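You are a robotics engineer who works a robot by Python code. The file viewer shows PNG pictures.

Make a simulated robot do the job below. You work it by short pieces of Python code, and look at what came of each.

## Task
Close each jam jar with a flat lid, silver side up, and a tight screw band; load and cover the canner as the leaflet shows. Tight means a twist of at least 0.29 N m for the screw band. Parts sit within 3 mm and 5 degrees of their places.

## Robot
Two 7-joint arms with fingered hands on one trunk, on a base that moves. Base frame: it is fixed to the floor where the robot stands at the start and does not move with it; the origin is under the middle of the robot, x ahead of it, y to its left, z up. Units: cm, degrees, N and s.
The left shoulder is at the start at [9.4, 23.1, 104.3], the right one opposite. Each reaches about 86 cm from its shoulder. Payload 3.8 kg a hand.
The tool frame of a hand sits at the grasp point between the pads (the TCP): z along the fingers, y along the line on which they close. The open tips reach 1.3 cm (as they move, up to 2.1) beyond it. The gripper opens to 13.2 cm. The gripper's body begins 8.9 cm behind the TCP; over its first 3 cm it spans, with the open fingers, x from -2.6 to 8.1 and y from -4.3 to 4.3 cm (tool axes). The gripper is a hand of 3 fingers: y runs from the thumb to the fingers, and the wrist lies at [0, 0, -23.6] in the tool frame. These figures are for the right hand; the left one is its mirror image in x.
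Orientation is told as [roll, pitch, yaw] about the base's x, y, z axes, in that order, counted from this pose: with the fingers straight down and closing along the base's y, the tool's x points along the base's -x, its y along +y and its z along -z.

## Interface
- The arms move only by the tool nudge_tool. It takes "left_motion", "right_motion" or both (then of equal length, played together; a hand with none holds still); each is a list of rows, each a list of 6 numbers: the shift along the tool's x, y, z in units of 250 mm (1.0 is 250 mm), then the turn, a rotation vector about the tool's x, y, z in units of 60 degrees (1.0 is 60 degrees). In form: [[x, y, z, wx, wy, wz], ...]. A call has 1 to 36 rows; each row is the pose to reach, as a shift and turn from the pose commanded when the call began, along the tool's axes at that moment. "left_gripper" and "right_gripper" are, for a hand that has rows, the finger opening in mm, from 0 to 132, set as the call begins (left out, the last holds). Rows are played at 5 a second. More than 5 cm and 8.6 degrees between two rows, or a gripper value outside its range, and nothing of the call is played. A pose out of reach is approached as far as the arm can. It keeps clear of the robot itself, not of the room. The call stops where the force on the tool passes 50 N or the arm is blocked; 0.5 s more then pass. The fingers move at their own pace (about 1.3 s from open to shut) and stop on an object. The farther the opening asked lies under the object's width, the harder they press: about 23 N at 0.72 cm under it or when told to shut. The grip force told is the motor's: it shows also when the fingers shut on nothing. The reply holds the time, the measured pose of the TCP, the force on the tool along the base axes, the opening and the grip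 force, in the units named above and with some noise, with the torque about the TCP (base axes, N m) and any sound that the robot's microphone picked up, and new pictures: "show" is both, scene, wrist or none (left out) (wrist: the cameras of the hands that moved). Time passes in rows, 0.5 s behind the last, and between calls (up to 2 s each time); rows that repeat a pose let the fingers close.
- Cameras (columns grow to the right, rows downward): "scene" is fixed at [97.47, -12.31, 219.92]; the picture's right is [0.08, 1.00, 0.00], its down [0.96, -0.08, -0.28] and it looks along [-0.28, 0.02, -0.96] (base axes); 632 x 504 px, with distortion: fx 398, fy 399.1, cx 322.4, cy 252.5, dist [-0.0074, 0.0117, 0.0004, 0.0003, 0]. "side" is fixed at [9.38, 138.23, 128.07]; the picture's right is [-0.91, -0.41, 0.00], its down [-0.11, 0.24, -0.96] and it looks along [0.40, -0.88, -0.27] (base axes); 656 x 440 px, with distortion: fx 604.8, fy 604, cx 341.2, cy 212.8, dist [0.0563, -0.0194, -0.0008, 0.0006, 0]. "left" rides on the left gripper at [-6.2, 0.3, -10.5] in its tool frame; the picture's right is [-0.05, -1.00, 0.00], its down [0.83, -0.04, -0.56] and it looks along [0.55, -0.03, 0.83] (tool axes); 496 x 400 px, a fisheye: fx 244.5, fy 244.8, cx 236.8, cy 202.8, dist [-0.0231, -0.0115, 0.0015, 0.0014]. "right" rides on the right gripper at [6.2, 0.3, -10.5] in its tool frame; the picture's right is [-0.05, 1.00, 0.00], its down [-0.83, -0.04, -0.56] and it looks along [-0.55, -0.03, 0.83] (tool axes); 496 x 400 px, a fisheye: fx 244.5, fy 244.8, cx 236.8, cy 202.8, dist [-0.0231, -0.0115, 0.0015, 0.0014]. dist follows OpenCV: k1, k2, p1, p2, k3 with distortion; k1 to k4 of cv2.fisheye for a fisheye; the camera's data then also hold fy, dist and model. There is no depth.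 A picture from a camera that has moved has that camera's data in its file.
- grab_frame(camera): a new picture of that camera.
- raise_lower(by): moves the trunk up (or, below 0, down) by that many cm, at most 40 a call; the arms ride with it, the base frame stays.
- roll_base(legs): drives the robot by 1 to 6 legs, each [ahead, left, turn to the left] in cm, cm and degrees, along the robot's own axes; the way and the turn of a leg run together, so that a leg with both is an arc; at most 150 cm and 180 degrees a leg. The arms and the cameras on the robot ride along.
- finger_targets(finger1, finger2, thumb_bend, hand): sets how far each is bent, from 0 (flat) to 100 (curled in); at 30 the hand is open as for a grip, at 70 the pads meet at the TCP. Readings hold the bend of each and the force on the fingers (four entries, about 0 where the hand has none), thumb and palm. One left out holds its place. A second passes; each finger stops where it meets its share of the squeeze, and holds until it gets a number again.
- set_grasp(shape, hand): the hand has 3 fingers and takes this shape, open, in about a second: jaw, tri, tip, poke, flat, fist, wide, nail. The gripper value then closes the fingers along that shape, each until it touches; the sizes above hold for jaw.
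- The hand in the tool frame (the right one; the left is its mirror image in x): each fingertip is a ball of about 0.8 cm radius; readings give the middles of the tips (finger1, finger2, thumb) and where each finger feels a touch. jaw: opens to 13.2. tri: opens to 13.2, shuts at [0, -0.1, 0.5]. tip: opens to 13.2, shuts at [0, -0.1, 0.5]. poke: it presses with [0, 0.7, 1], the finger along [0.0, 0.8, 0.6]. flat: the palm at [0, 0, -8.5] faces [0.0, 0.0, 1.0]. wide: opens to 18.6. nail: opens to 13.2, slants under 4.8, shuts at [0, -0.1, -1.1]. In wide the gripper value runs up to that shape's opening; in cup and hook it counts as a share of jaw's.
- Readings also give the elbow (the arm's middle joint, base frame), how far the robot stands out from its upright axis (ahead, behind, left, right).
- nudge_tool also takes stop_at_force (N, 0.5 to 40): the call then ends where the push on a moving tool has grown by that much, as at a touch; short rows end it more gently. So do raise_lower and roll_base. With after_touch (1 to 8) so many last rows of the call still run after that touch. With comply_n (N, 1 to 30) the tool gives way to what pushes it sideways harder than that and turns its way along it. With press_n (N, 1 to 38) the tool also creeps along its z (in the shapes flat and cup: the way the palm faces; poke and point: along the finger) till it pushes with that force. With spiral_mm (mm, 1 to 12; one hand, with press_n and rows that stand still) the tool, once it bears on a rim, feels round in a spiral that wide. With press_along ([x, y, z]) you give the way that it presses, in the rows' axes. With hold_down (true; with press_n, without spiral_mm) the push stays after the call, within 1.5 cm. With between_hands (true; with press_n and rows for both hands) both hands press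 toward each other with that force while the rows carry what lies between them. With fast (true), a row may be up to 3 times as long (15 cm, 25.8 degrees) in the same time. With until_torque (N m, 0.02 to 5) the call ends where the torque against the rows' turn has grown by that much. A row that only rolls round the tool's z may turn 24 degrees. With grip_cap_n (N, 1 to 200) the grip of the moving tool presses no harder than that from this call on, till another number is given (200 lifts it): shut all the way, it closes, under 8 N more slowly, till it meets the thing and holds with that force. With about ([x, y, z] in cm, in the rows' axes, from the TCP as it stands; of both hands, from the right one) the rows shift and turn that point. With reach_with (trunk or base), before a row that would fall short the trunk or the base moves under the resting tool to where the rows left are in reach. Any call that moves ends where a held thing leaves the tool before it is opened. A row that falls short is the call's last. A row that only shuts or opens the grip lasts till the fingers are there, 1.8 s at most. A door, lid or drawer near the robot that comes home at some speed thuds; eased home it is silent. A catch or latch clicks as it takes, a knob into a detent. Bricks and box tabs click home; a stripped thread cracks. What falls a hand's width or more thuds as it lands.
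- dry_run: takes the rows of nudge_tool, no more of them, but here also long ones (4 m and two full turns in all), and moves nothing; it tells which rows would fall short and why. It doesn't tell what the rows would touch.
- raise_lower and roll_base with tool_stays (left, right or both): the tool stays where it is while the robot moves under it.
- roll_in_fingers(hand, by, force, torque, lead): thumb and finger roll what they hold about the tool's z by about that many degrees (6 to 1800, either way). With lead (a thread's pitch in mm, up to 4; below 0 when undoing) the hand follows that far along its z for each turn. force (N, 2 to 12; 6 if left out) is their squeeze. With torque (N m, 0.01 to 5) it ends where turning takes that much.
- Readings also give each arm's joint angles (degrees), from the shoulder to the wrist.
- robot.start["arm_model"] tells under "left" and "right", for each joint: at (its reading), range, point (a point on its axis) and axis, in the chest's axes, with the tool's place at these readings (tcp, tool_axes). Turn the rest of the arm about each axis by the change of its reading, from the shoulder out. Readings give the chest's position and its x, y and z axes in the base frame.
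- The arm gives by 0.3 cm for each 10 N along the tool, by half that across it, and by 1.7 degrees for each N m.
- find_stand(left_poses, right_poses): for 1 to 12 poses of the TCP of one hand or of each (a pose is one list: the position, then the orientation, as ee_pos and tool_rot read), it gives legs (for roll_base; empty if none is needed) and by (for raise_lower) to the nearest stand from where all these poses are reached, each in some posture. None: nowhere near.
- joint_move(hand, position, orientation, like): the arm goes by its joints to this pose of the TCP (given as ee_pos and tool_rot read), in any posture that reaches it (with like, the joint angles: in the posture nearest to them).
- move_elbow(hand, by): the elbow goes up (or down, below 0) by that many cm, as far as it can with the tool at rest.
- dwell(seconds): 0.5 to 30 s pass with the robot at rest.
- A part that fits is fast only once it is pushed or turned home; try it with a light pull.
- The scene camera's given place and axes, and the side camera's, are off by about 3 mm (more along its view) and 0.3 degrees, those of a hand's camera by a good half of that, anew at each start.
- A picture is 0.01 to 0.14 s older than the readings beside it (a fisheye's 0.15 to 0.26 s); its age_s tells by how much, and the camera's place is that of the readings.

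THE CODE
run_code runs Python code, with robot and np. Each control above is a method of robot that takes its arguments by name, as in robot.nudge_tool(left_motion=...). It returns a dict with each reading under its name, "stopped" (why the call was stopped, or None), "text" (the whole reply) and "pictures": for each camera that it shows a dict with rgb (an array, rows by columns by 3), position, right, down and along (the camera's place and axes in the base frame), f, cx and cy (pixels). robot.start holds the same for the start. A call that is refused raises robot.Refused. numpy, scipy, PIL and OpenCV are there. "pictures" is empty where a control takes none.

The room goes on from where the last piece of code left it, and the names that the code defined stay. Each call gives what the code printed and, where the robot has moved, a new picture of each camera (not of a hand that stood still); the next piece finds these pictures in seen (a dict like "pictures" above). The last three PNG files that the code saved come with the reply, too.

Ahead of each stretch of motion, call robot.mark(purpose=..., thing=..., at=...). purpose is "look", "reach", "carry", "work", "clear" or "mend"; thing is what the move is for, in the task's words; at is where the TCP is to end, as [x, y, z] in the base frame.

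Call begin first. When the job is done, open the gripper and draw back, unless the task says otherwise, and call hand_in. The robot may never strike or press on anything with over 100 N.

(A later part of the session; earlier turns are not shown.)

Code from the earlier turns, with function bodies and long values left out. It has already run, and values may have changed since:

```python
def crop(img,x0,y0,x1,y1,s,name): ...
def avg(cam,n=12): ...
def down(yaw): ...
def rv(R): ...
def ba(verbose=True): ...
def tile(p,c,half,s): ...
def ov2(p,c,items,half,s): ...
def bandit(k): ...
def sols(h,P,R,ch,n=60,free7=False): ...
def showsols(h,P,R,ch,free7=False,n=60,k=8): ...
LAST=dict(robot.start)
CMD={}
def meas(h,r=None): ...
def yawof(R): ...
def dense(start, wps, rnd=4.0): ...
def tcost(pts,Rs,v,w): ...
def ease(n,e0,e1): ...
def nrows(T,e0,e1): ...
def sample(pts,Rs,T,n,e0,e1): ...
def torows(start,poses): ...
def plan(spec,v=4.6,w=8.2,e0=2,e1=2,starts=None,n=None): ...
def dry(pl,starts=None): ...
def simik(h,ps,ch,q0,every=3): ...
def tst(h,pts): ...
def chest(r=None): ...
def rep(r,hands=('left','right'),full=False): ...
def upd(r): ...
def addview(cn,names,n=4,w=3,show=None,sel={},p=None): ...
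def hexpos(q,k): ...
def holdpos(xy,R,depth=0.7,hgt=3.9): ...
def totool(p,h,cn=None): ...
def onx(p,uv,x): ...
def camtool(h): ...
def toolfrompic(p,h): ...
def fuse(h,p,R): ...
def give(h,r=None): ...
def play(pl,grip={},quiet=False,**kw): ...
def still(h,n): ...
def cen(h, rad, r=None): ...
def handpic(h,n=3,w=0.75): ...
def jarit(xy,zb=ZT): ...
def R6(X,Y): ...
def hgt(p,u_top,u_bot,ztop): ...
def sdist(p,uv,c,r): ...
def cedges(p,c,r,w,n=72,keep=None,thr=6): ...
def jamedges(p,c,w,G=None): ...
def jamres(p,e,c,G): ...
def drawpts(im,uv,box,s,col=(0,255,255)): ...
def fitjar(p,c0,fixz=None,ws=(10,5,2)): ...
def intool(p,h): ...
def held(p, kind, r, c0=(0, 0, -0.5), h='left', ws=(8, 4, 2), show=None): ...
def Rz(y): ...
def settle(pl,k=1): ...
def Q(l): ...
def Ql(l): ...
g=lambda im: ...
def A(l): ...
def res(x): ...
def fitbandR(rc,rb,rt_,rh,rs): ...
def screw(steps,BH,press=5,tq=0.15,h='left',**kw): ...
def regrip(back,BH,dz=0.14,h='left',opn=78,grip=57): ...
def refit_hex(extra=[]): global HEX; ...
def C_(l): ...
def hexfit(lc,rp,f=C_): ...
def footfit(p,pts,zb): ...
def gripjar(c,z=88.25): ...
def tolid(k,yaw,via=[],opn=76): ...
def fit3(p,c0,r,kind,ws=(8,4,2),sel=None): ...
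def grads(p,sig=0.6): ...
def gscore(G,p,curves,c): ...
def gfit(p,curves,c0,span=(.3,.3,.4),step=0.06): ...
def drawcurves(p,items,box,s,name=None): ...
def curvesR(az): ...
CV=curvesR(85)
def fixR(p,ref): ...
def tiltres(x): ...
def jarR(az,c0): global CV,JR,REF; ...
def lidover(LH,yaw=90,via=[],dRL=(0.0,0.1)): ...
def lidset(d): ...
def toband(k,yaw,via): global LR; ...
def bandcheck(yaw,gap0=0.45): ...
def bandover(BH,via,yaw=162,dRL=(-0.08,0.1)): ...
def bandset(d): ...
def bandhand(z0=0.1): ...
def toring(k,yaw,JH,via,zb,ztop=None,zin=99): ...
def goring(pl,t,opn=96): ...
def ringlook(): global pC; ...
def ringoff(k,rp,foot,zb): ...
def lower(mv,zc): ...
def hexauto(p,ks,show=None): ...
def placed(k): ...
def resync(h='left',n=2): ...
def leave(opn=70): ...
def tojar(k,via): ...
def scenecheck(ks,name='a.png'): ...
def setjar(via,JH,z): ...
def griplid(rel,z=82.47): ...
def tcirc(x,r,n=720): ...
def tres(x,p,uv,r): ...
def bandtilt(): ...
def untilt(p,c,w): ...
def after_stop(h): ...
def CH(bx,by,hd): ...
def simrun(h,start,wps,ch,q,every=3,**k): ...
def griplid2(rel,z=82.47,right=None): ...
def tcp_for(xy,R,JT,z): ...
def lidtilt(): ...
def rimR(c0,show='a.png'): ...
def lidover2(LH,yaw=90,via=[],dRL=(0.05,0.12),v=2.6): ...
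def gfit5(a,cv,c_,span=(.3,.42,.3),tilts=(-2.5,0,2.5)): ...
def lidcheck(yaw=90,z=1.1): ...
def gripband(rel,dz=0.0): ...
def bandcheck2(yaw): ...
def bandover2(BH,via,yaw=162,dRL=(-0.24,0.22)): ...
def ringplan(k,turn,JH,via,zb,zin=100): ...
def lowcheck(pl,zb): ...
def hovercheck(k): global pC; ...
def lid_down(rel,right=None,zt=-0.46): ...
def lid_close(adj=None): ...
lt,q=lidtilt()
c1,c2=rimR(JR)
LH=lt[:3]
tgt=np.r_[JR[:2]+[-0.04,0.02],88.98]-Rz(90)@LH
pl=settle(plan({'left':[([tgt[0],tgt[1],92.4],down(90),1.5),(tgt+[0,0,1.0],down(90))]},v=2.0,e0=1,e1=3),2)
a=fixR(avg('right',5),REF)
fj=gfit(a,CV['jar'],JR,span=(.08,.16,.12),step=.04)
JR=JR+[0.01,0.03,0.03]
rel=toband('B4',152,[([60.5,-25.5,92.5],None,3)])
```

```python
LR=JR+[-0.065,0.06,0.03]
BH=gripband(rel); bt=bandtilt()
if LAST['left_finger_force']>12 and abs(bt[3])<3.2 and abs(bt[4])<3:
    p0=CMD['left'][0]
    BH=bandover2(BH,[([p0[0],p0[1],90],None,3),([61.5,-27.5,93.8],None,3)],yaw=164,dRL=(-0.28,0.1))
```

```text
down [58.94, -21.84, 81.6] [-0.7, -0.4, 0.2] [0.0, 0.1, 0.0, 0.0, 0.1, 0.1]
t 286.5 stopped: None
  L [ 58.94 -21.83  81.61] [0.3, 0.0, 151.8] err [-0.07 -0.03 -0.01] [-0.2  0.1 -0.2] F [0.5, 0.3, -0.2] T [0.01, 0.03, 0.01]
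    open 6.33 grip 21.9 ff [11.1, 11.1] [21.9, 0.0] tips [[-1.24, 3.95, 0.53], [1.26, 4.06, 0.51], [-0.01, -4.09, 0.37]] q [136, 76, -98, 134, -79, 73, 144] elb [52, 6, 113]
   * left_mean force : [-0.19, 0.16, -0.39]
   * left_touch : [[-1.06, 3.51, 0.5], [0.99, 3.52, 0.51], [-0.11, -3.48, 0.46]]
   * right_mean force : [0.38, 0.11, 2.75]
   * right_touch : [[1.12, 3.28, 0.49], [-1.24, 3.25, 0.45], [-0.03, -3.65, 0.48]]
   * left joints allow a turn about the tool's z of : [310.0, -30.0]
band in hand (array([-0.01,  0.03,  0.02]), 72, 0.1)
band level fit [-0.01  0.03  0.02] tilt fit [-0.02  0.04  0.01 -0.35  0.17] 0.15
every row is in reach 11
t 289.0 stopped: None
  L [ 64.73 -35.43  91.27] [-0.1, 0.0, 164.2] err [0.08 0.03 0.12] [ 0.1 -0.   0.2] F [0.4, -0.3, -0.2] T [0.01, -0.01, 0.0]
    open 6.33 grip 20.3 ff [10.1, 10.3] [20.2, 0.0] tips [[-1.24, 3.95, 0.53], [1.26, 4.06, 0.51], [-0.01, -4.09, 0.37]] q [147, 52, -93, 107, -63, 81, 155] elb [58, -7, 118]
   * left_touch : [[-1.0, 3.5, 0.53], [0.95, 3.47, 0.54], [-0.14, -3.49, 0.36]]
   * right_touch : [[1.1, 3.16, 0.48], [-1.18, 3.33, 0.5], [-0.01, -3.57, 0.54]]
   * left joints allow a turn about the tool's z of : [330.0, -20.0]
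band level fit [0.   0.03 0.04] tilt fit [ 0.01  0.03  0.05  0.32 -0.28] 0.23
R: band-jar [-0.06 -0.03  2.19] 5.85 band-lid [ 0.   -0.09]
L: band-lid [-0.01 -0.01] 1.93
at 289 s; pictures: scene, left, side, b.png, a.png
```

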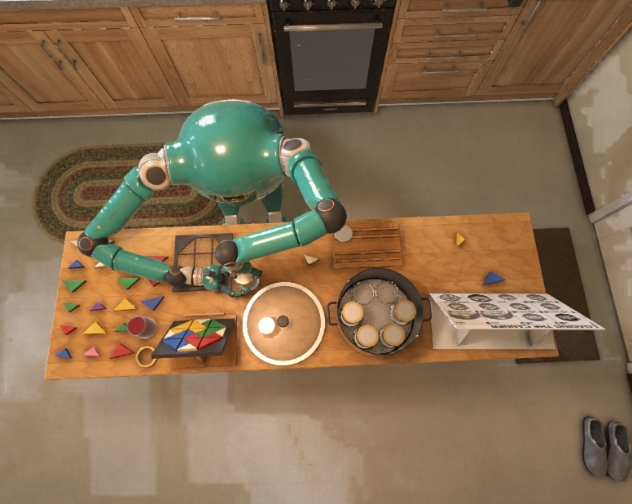

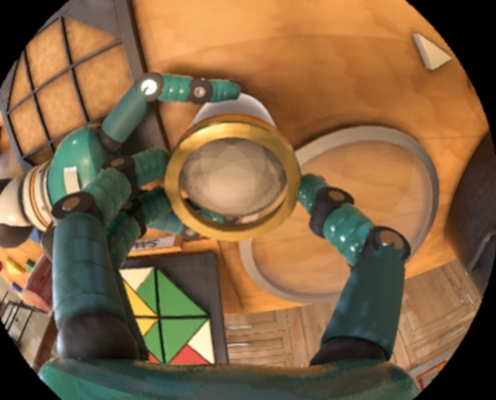

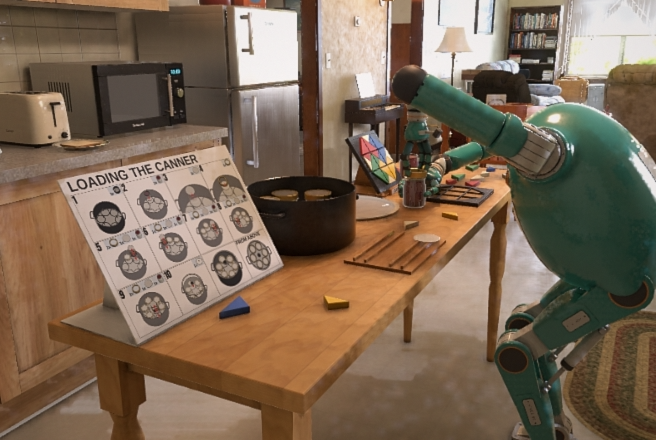

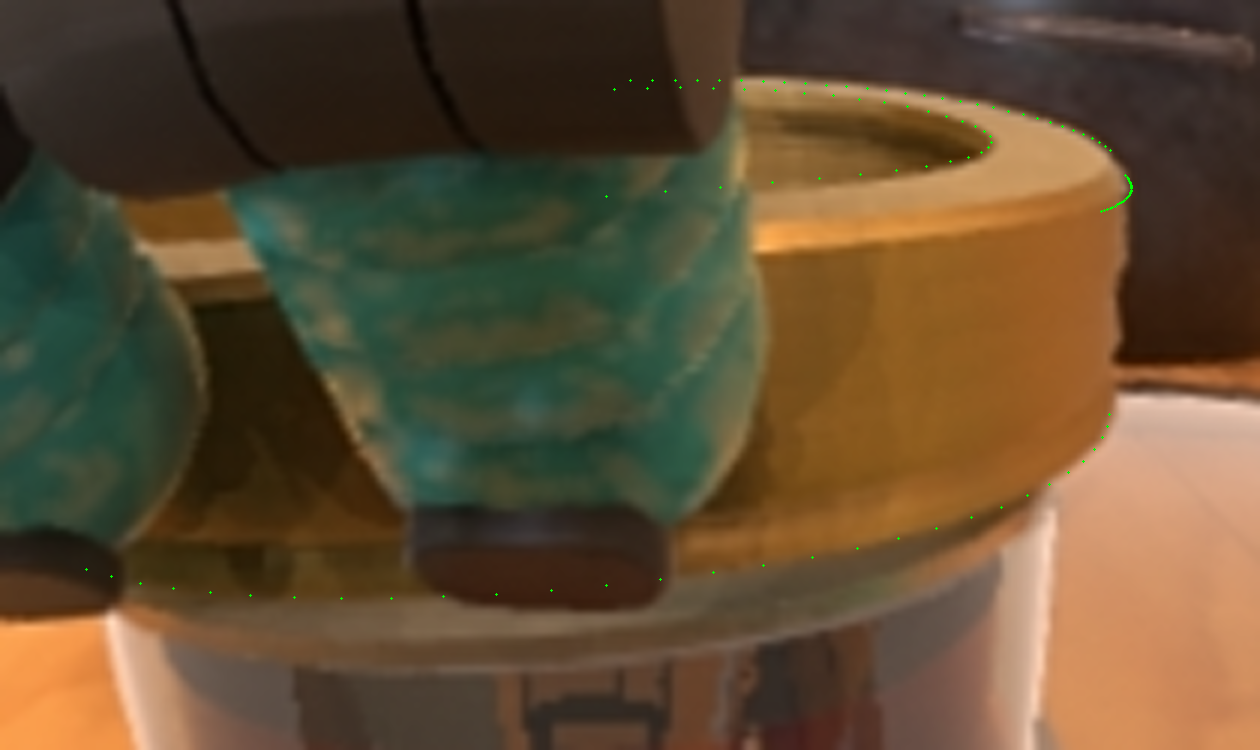

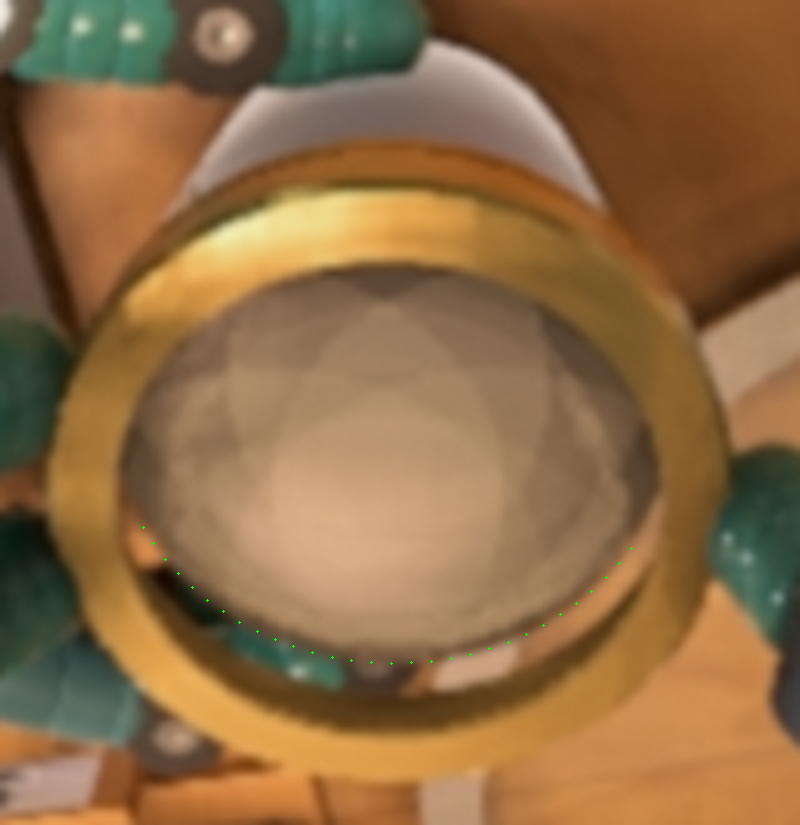

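```python
d=bandset([0.03,0.02])
```

```text
t 291.0 stopped: None
  L [ 64.74 -35.47  90.84] [0.2, -0.1, 164.2] err [ 0.05 -0.05 -0.23] [-0.2  0.2  0.2] F [0.2, -0.9, 3.5] T [-0.11, 0.1, -0.01]
    open 6.33 grip 19.8 ff [11.0, 10.0] [20.5, 0.1] tips [[-1.24, 3.95, 0.53], [1.26, 4.06, 0.51], [-0.01, -4.09, 0.37]] q [146, 52, -93, 107, -64, 80, 155] elb [57, -7, 118]
   * left_mean force : [0.12, -0.06, 2.55]
   * left_touch : [[-0.93, 3.45, 0.49], [0.98, 3.45, 0.55], [-0.06, -3.46, 0.37]]
   * right_mean force : [0.47, -0.02, 3.05]
   * right_touch : [[1.1, 3.32, 0.51], [-1.23, 3.27, 0.5], [-0.04, -3.58, 0.54]]
   * left joints allow a turn about the tool's z of : [330.0, -30.0]
band-jar [0.18 0.4  1.37] 5.72
at 291 s; pictures: scene, left, side, b.png
```

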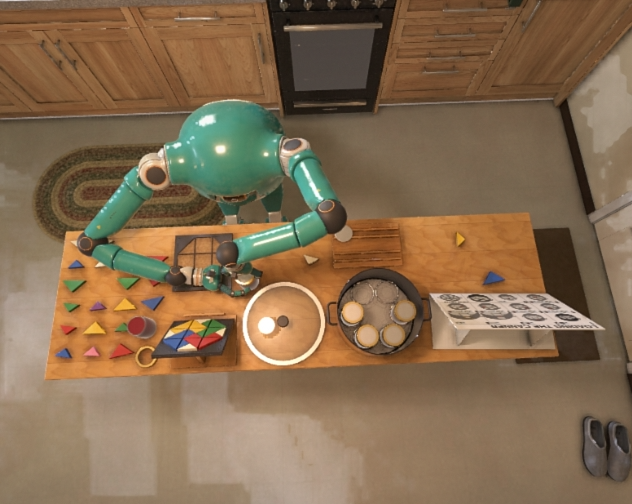

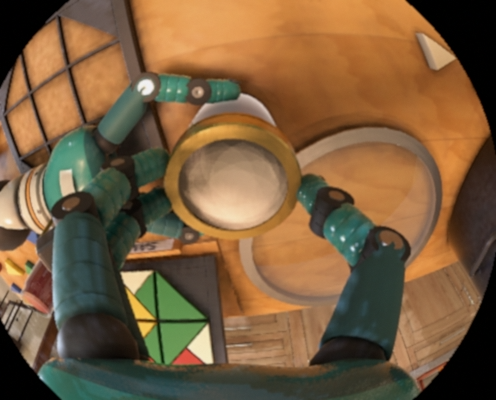

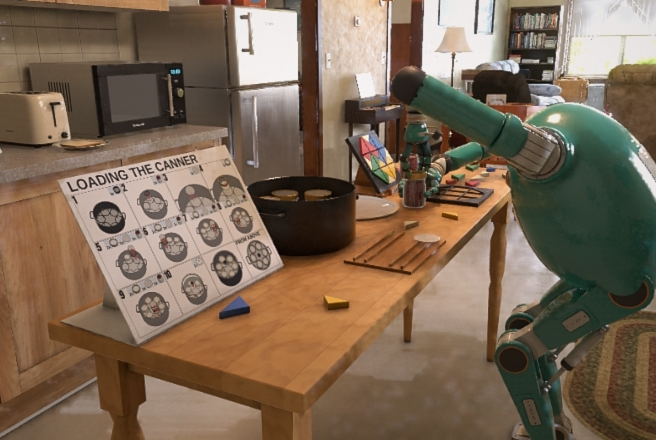

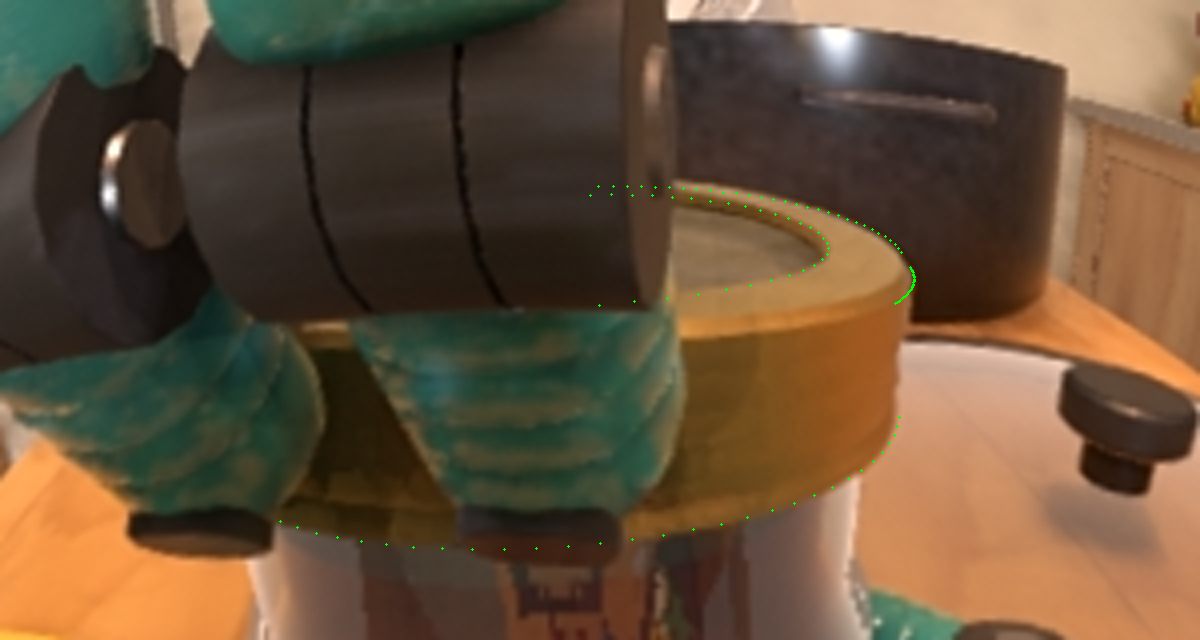

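```python
a=fixR(avg('right',8),REF); crop(g(a['rgb']),140,20,340,150,7,'b.png')
p=handpic('left',n=8,w=1.0); crop(g(p['rgb']),155,85,315,250,7,'a.png'); bt=bandtilt()
x=gfit5(a,CV['band'],JR+[0,0,1.7],span=(.3,.42,.42))
```

```text
band level fit [-0.09  0.01 -0.02] tilt fit [ 0.04  0.    0.22 -1.55 -3.57] 0.16
   6.01 [0.18 0.38 1.44 1.4  1.38]
   5.76 [0.34 0.75 1.28 2.27 0.29]
   5.45 [ 0.23  0.53  1.26 -1.46 -0.76]
at 291 s; pictures: b.png, a.png
```

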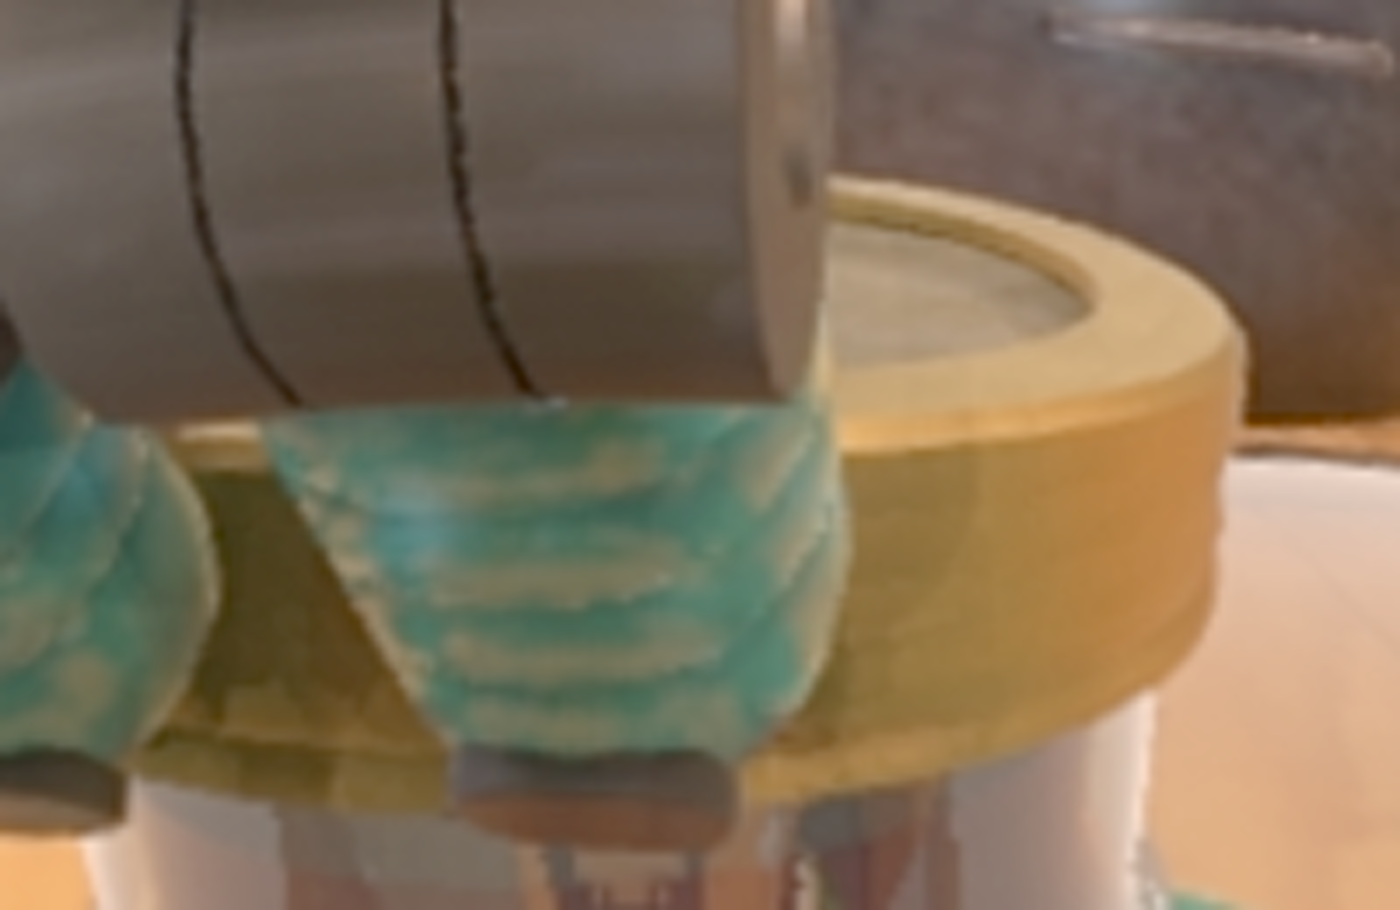

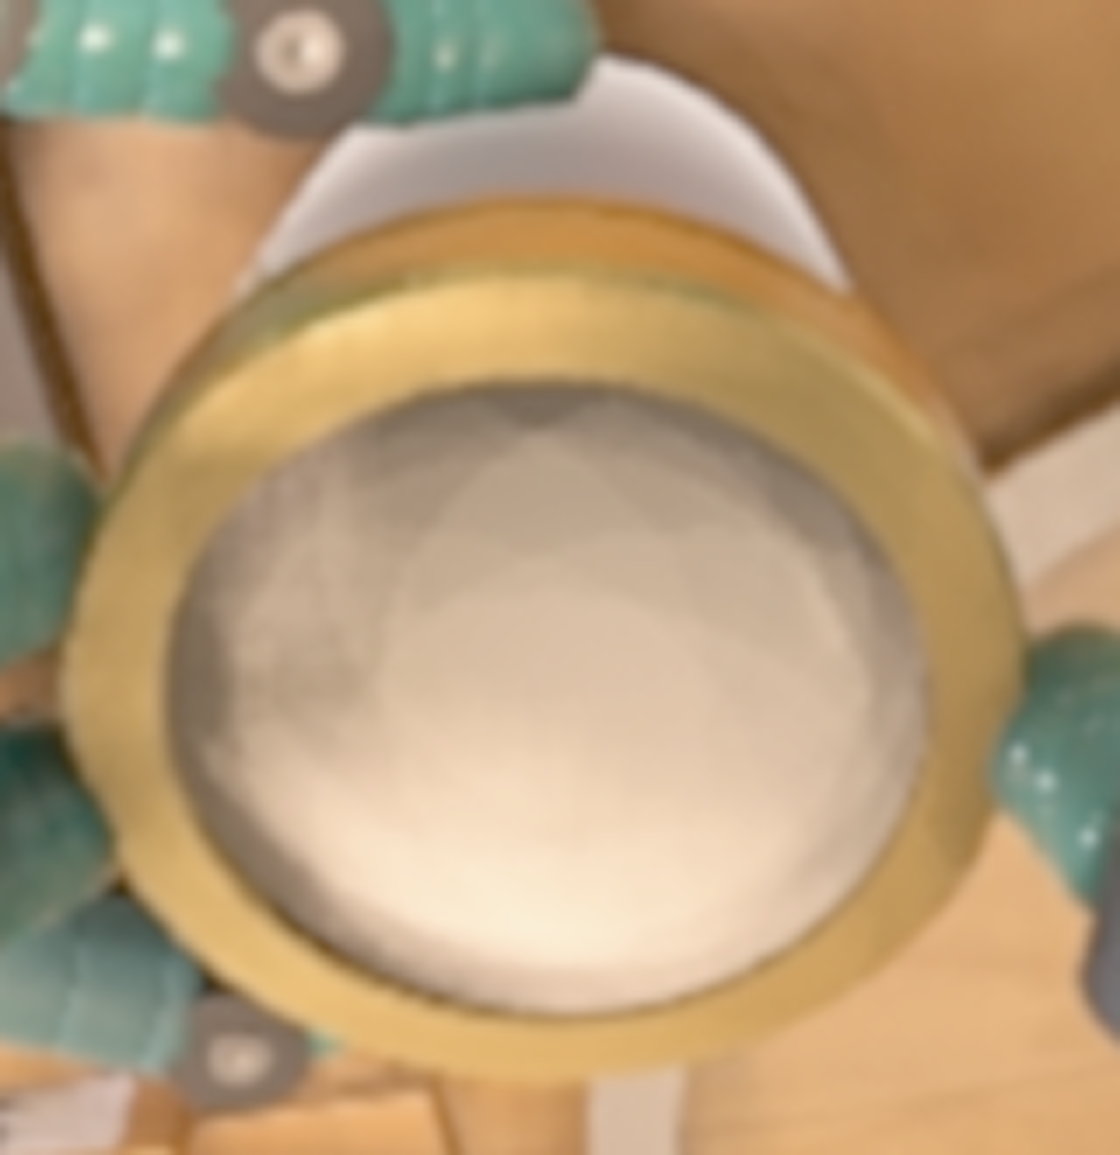

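```python
robot.mark(purpose='mend',thing='screw band',at=[64.7,-35.5,91.4])
p0,Rr=CMD['left']; print(p0)
r=play({'left':[(p0+[0,0,z],Rr) for z in(0.15,0.35,0.55,0.68,0.68,0.68)]})
BH=bandcheck2(164)
a=fixR(avg('right',8),REF); crop(g(a['rgb']),130,20,340,160,7,'c.png')
```

```text
[ 64.74 -35.46  90.73]
t 292.3 stopped: None
  L [ 64.75 -35.46  91.21] [-0.1, -0.1, 164.1] err [ 0.01 -0.   -0.2 ] [0.1 0.1 0.1] F [-0.5, 0.2, 0.1] T [0.02, 0.02, -0.01]
    open 6.33 grip 20.2 ff [10.8, 10.1] [20.7, 0.0] tips [[-1.24, 3.95, 0.53], [1.26, 4.06, 0.51], [-0.01, -4.09, 0.37]] q [146, 52, -93, 107, -64, 81, 155] elb [57, -7, 118]
   * left_mean force : [0.09, 0.26, -0.14]
   * left_touch : [[-0.99, 3.56, 0.46], [1.04, 3.48, 0.57], [-0.17, -3.55, 0.43]]
   * right_mean force : [0.29, -0.06, 3.2]
   * right_touch : [[1.1, 3.28, 0.52], [-1.19, 3.28, 0.55], [-0.02, -3.57, 0.53]]
   * left joints allow a turn about the tool's z of : [330.0, -30.0]
band level fit [-0.01  0.02  0.02] tilt fit [ 0.01  0.01  0.05  0.46 -0.72] 0.25
R: band-jar [-0.   -0.05  2.03] 5.92 band-lid [ 0.06 -0.11]
L: band-lid [-0.35 -0.02] 2.06
at 292 s; pictures: scene, left, side, b.png, a.png, c.png
```

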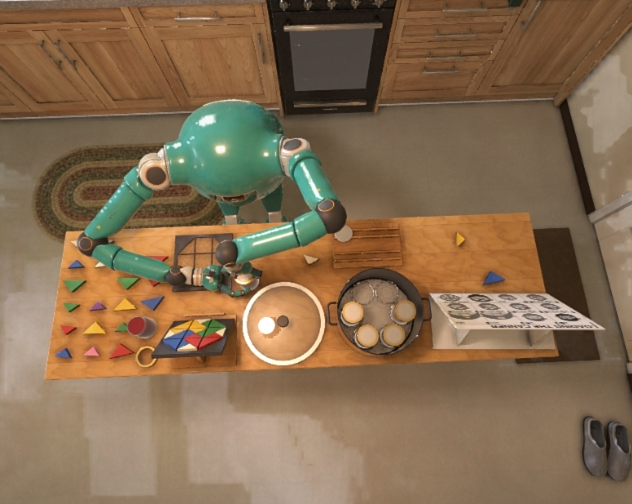

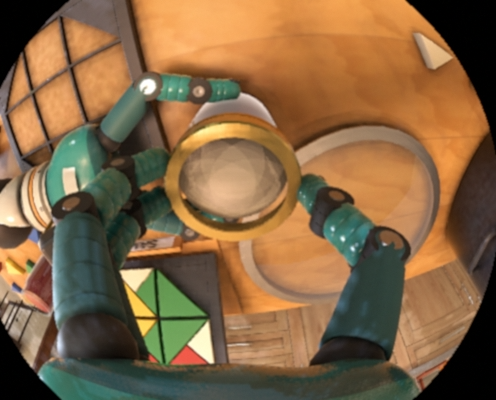

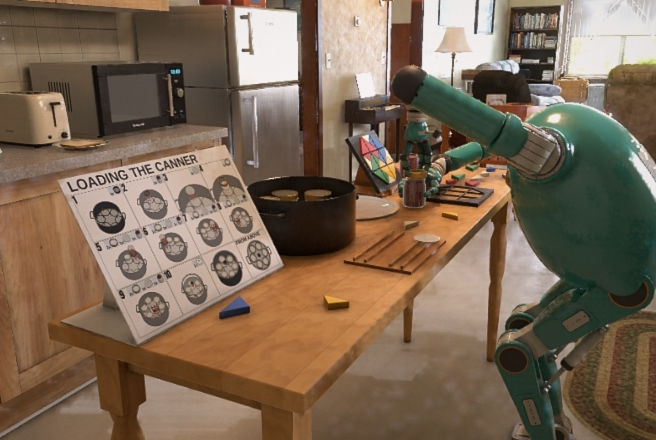

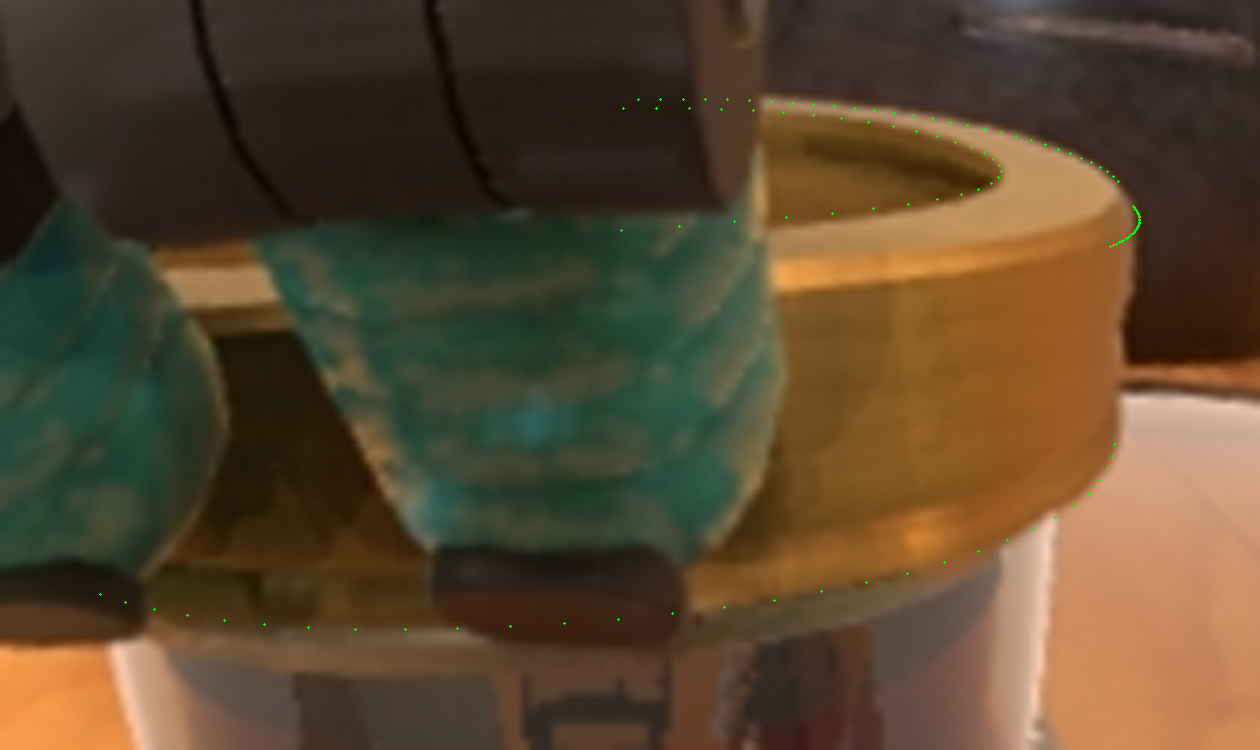

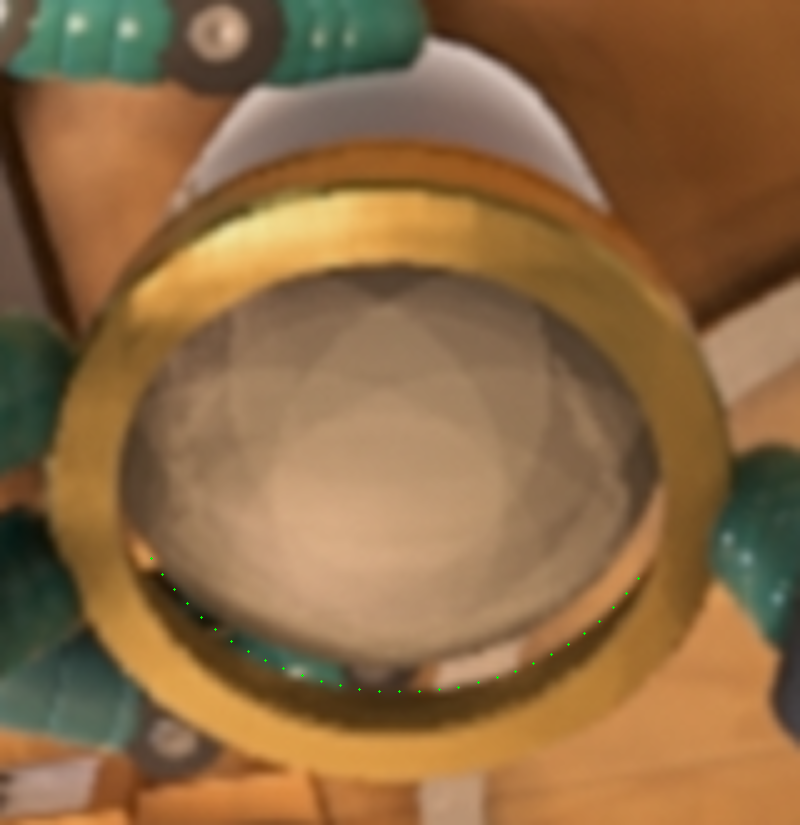

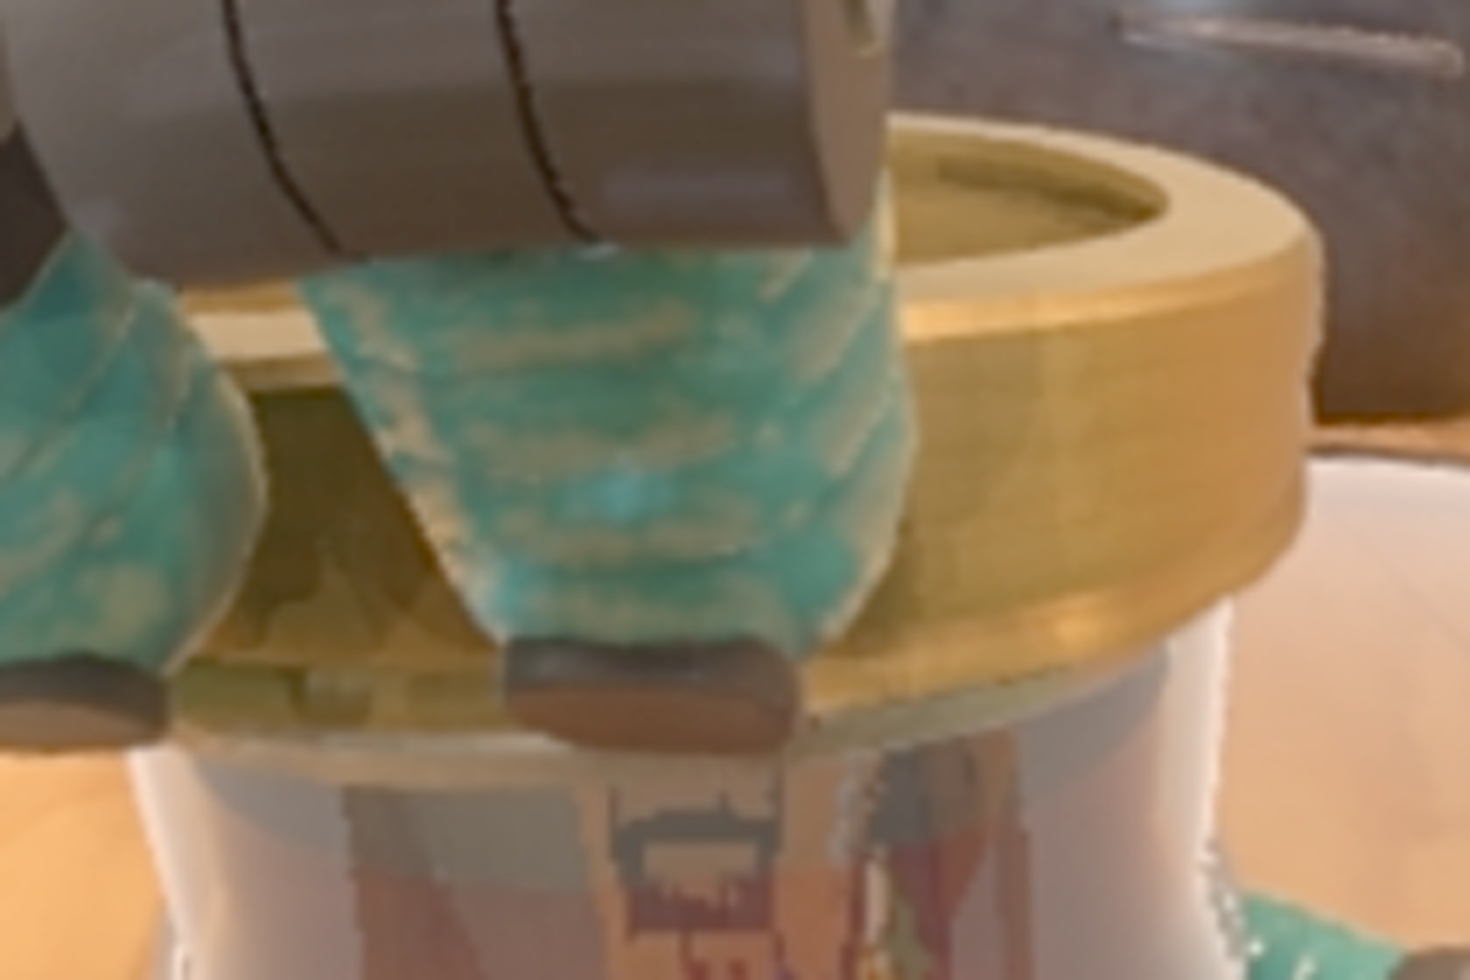

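```python
p=handpic('left',n=10,w=1.0); ql=intool(p,'left'); bt=bandtilt(); cv=[(0,3.24,122,238,1)]
z=bt[2]-(2.03-0.16)
fl=gfit(ql,cv,[bt[0]+0.15,bt[1],z],span=(.16,.3,0),step=0.03); print('L: band-lid',(Rz(164)@(bt[:3]-fl[0]))[:2],fl)
G=grads(ql)
for rr in np.arange(3.2,3.5,0.04): print('%.2f %.2f'%(rr,gscore(G,ql,[(-1.6,rr,135,225,1)],bt[:3])),end=' | ')
pp=dict(ql); pp['rgb']=g(ql['rgb']); drawcurves(pp,[(cv,fl[0],(0,255,0))],(165,150,305,250),10,'a.png')
a=fixR(avg('right',8),REF); cvl=[(0,3.24,225,300,1)]
for dx in(-0.25,-0.15,-0.07,0.0):
    f=gfit(a,cvl,[JR[0]+dx,JR[1],LR[2]],span=(0,.3,0),step=.03); print('\nR lid',f[0]-JR,f[1],end='')
f=gfit(a,cvl,[JR[0]-.1,JR[1],LR[2]],span=(.3,.3,0),step=.03); print('\nR lid free',f[0]-JR,f[1])
pp=dict(a); pp['rgb']=g(a['rgb']); drawcurves(pp,[(cvl,f[0],(0,255,0))],(140,90,320,150),8,'b.png')
```

```text
band level fit [-0.01  0.02  0.01] tilt fit [ 0.01  0.02  0.06  0.31 -0.86] 0.25
L: band-lid [0.07 0.06] (array([ 0.06,  0.1 , -1.81]), np.float64(1.83))
3.20 1.20 | 3.24 1.52 | 3.28 1.82 | 3.32 2.02 | 3.36 2.09 | 3.40 2.04 | 3.44 1.89 | 3.48 1.64 | 
R lid [-0.25  0.07  0.03] 1.23
R lid [-0.15  0.35  0.03] 1.39
R lid [-0.07  0.33  0.03] 1.33
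R lid [ 0.   -0.01  0.03] 1.26
R lid free [-0.16  0.35  0.03] 1.39
at 292 s; pictures: a.png, b.png
```

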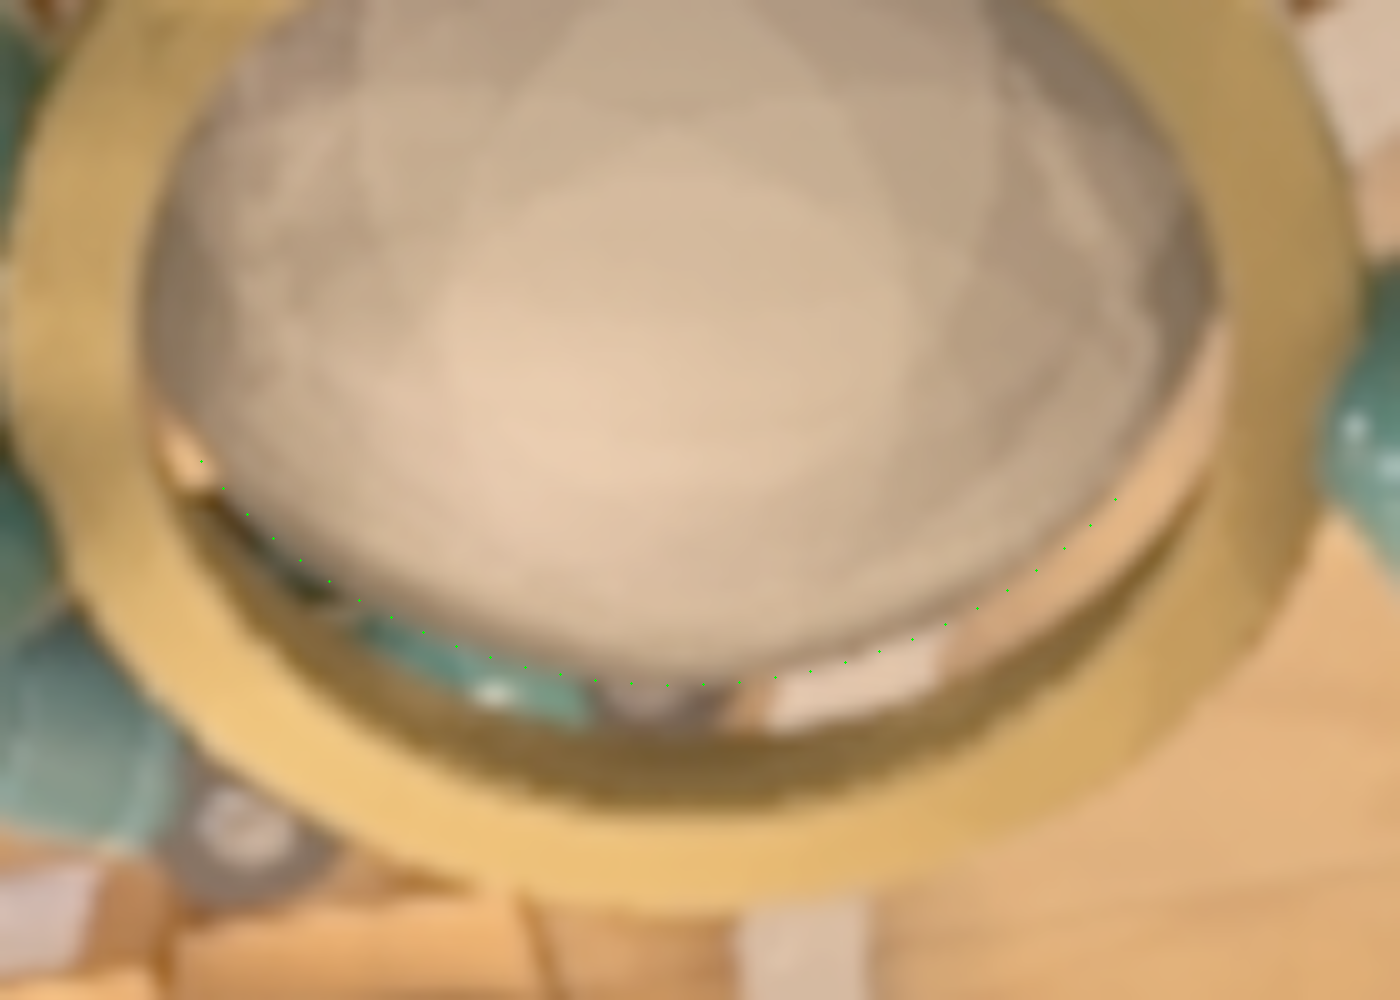

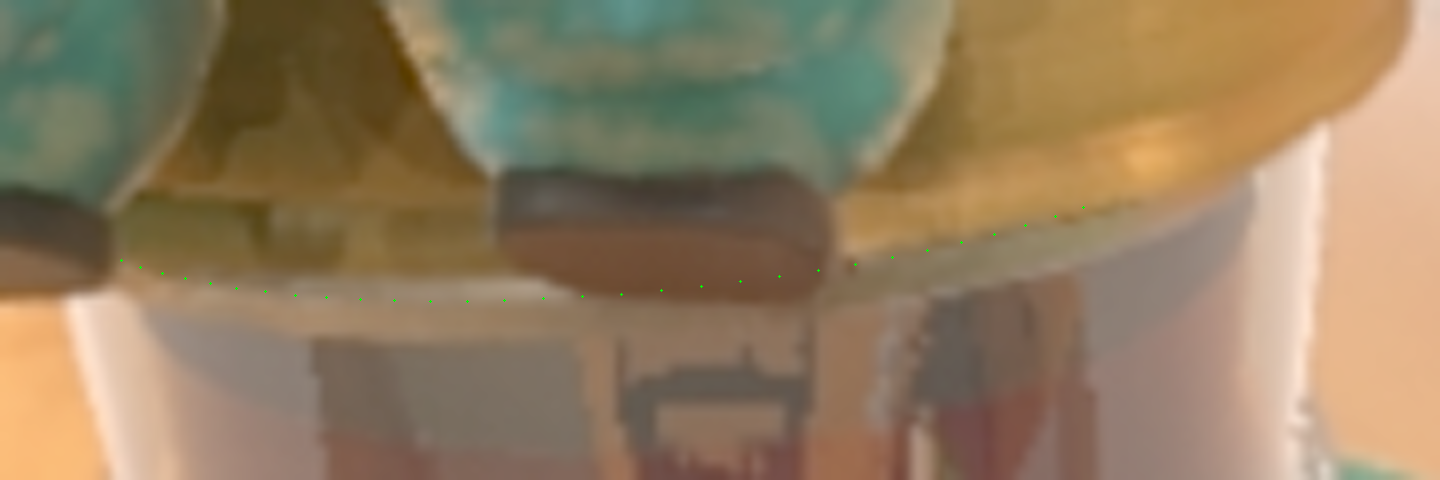

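```python
d=bandset([-0.12,-0.05])
```

```text
t 294.2 stopped: None
  L [ 64.55 -35.56  90.23] [0.1, 0.1, 164.1] err [-0.07 -0.06 -0.93] [-0.2 -0.1  0.1] F [0.9, -0.3, 4.1] T [-0.07, 0.03, -0.02]
    open 6.29 grip 19.1 ff [10.1, 9.9] [19.9, 0.0] tips [[-1.24, 3.95, 0.53], [1.26, 4.06, 0.51], [0.09, -3.98, 0.46]] q [146, 52, -93, 107, -65, 80, 156] elb [58, -7, 118]
   * left_mean force : [0.67, -0.31, 0.69]
   * left_touch : [[-1.06, 3.5, 0.59], [0.91, 3.51, 0.44], [0.05, -3.5, 0.4]]
   * right_mean force : [0.12, 0.31, 3.08]
   * right_touch : [[1.16, 3.19, 0.47], [-1.24, 3.31, 0.55], [-0.04, -3.66, 0.47]]
   * left joints allow a turn about the tool's z of : [330.0, -30.0]
band-jar [ 0.   -0.04  1.14] 6.0
at 294 s; pictures: scene, left, side, b.png
```

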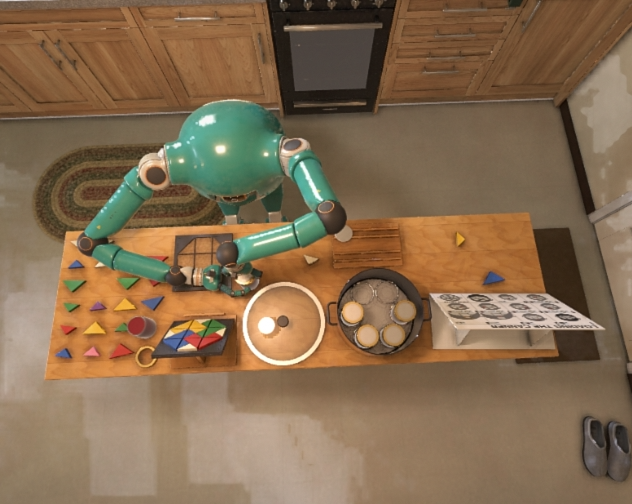

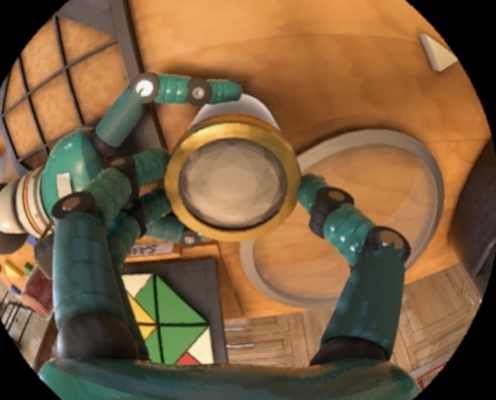

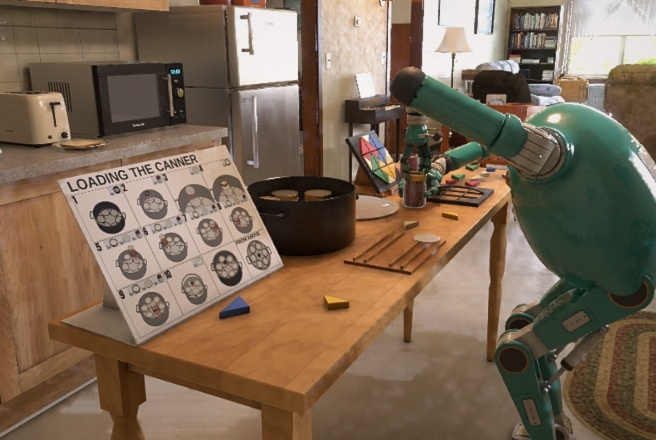

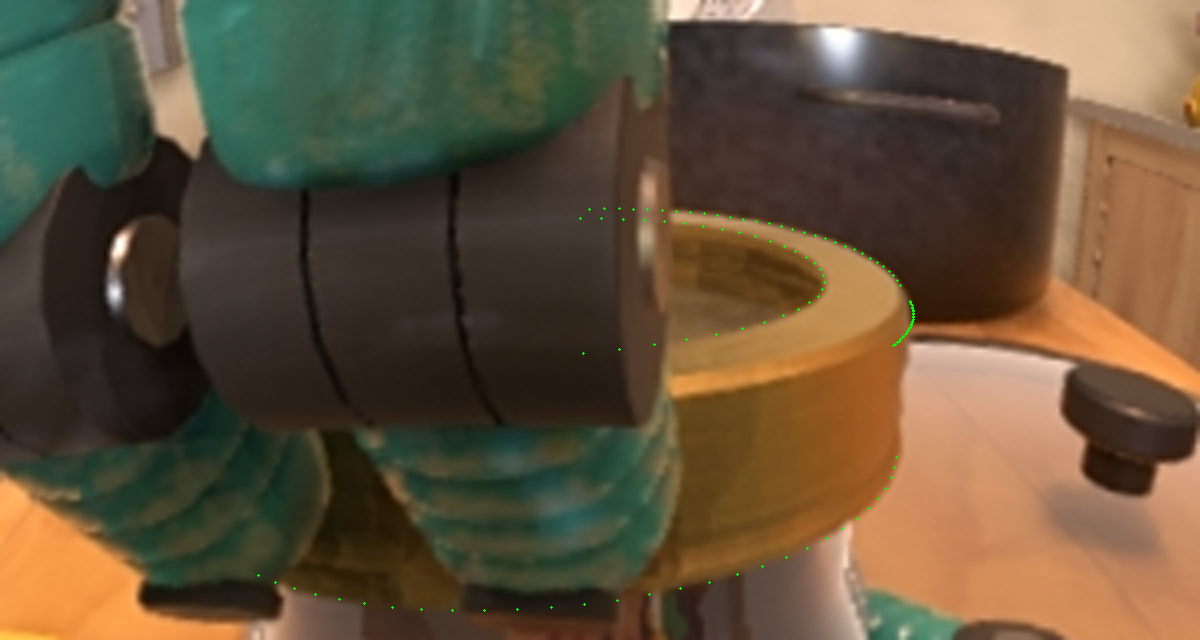

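```python
robot.mark(purpose='work',thing='screw band',at=[65.0,-35.6,89.6])
z0=LAST['left_ee_pos'][2]
r=screw([8,16]+[20]*14+[12,6],BH,press=5,tq=0.25)
a=fixR(handpic('right'),REF); crop(a['rgb'],90,0,390,160,4,'b.png')
if not r['stopped'] and z0-r['left_ee_pos'][2]>0.35:
    r=regrip(205,[0,0.07,0],dz=0.2); BH=bandhand()
```

```text
turned 321.7
t 298.4 stopped: None
  L [ 64.65 -35.65  89.52] [0.3, -0.1, -157.7] err [ 0.12 -0.1   0.15] [-0.3 -0.   0.3] F [-0.1, -2.3, 5.1] T [-0.1, -0.07, 0.08]
    open 6.29 grip 19.0 ff [10.0, 10.1] [17.5, 0.0] tips [[-1.24, 3.95, 0.53], [1.26, 4.06, 0.51], [0.09, -3.98, 0.46]] q [119, 46, -59, 108, -81, 104, -158] elb [62, -7, 105]
  R [ 64.85 -35.71  83.93] [-0.8, 78.2, -95.6] err [-0.08  0.04  0.04] [0.  0.1 0. ] F [-0.5, 2.9, 1.7] T [0.04, 0.05, -0.05]
    open 6.29 grip 19.0 ff [10.0, 8.0] [19.1, 0.0] tips [[1.26, 3.72, 0.44], [-1.16, 3.78, 0.51], [-0.04, -4.24, 0.42]] q [76, 69, -59, 122, 137, -16, 21] elb [51, -86, 93]
   * left_touch : [[-0.94, 3.51, 0.51], [1.0, 3.49, 0.48], [-0.06, -3.51, 0.36]]
   * right_touch : [[1.03, 3.2, 0.42], [-1.23, 3.18, 0.46], [-0.07, -3.69, 0.5]]
   * left joints allow a turn about the tool's z of : [10.0, -340.0]
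[]
t 302.3 stopped: None
  L [ 64.67 -35.53  89.45] [-0.1, 0.1, 47.0] err [0.07 0.13 0.08] [-0.2 -0.  -0. ] F [0.1, -0.4, 0.0] T [0.0, -0.03, 0.01]
    open 7.76 grip 0.0 ff [0.0, 0.0] [0.0, 0.0] tips [[-1.18, 4.72, 0.54], [1.21, 4.69, 0.55], [-0.06, -4.87, 0.48]] q [132, 50, -77, 108, -73, 90, 43] elb [60, -6, 112]
   * right_touch : [[1.09, 3.22, 0.39], [-1.2, 3.22, 0.51], [-0.05, -3.7, 0.51]]
   * left joints allow a turn about the tool's z of : [220.0, -150.0]
t 303.4 stopped: None
  L [ 64.82 -35.67  89.44] [0.0, 0.2, 46.8] err [ 0.22 -0.01 -0.13] [-0.2  0.1 -0.2] F [-0.4, -0.3, -0.8] T [0.02, 0.02, -0.07]
    open 6.32 grip 22.2 ff [10.5, 10.1] [20.7, 0.0] tips [[-1.16, 3.93, 0.56], [1.17, 3.91, 0.43], [-0.06, -4.09, 0.42]] q [132, 50, -76, 108, -73, 91, 43] elb [60, -6, 112]
   * left_mean force : [-0.65, 0.46, 0.13]
   * left_touch : [[-1.03, 3.38, 0.46], [0.99, 3.45, 0.53], [-0.04, -3.62, 0.38]]
   * right_mean force : [-1.21, 1.13, 3.38]
   * right_touch : [[1.09, 3.23, 0.36], [-1.23, 3.17, 0.49], [0.0, -3.71, 0.5]]
   * left joints allow a turn about the tool's z of : [220.0, -150.0]
band in hand (array([ 0.  , -0.07,  0.24]), np.float64(5.77))
at 303 s; pictures: scene, left, side, b.png, a.png
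```

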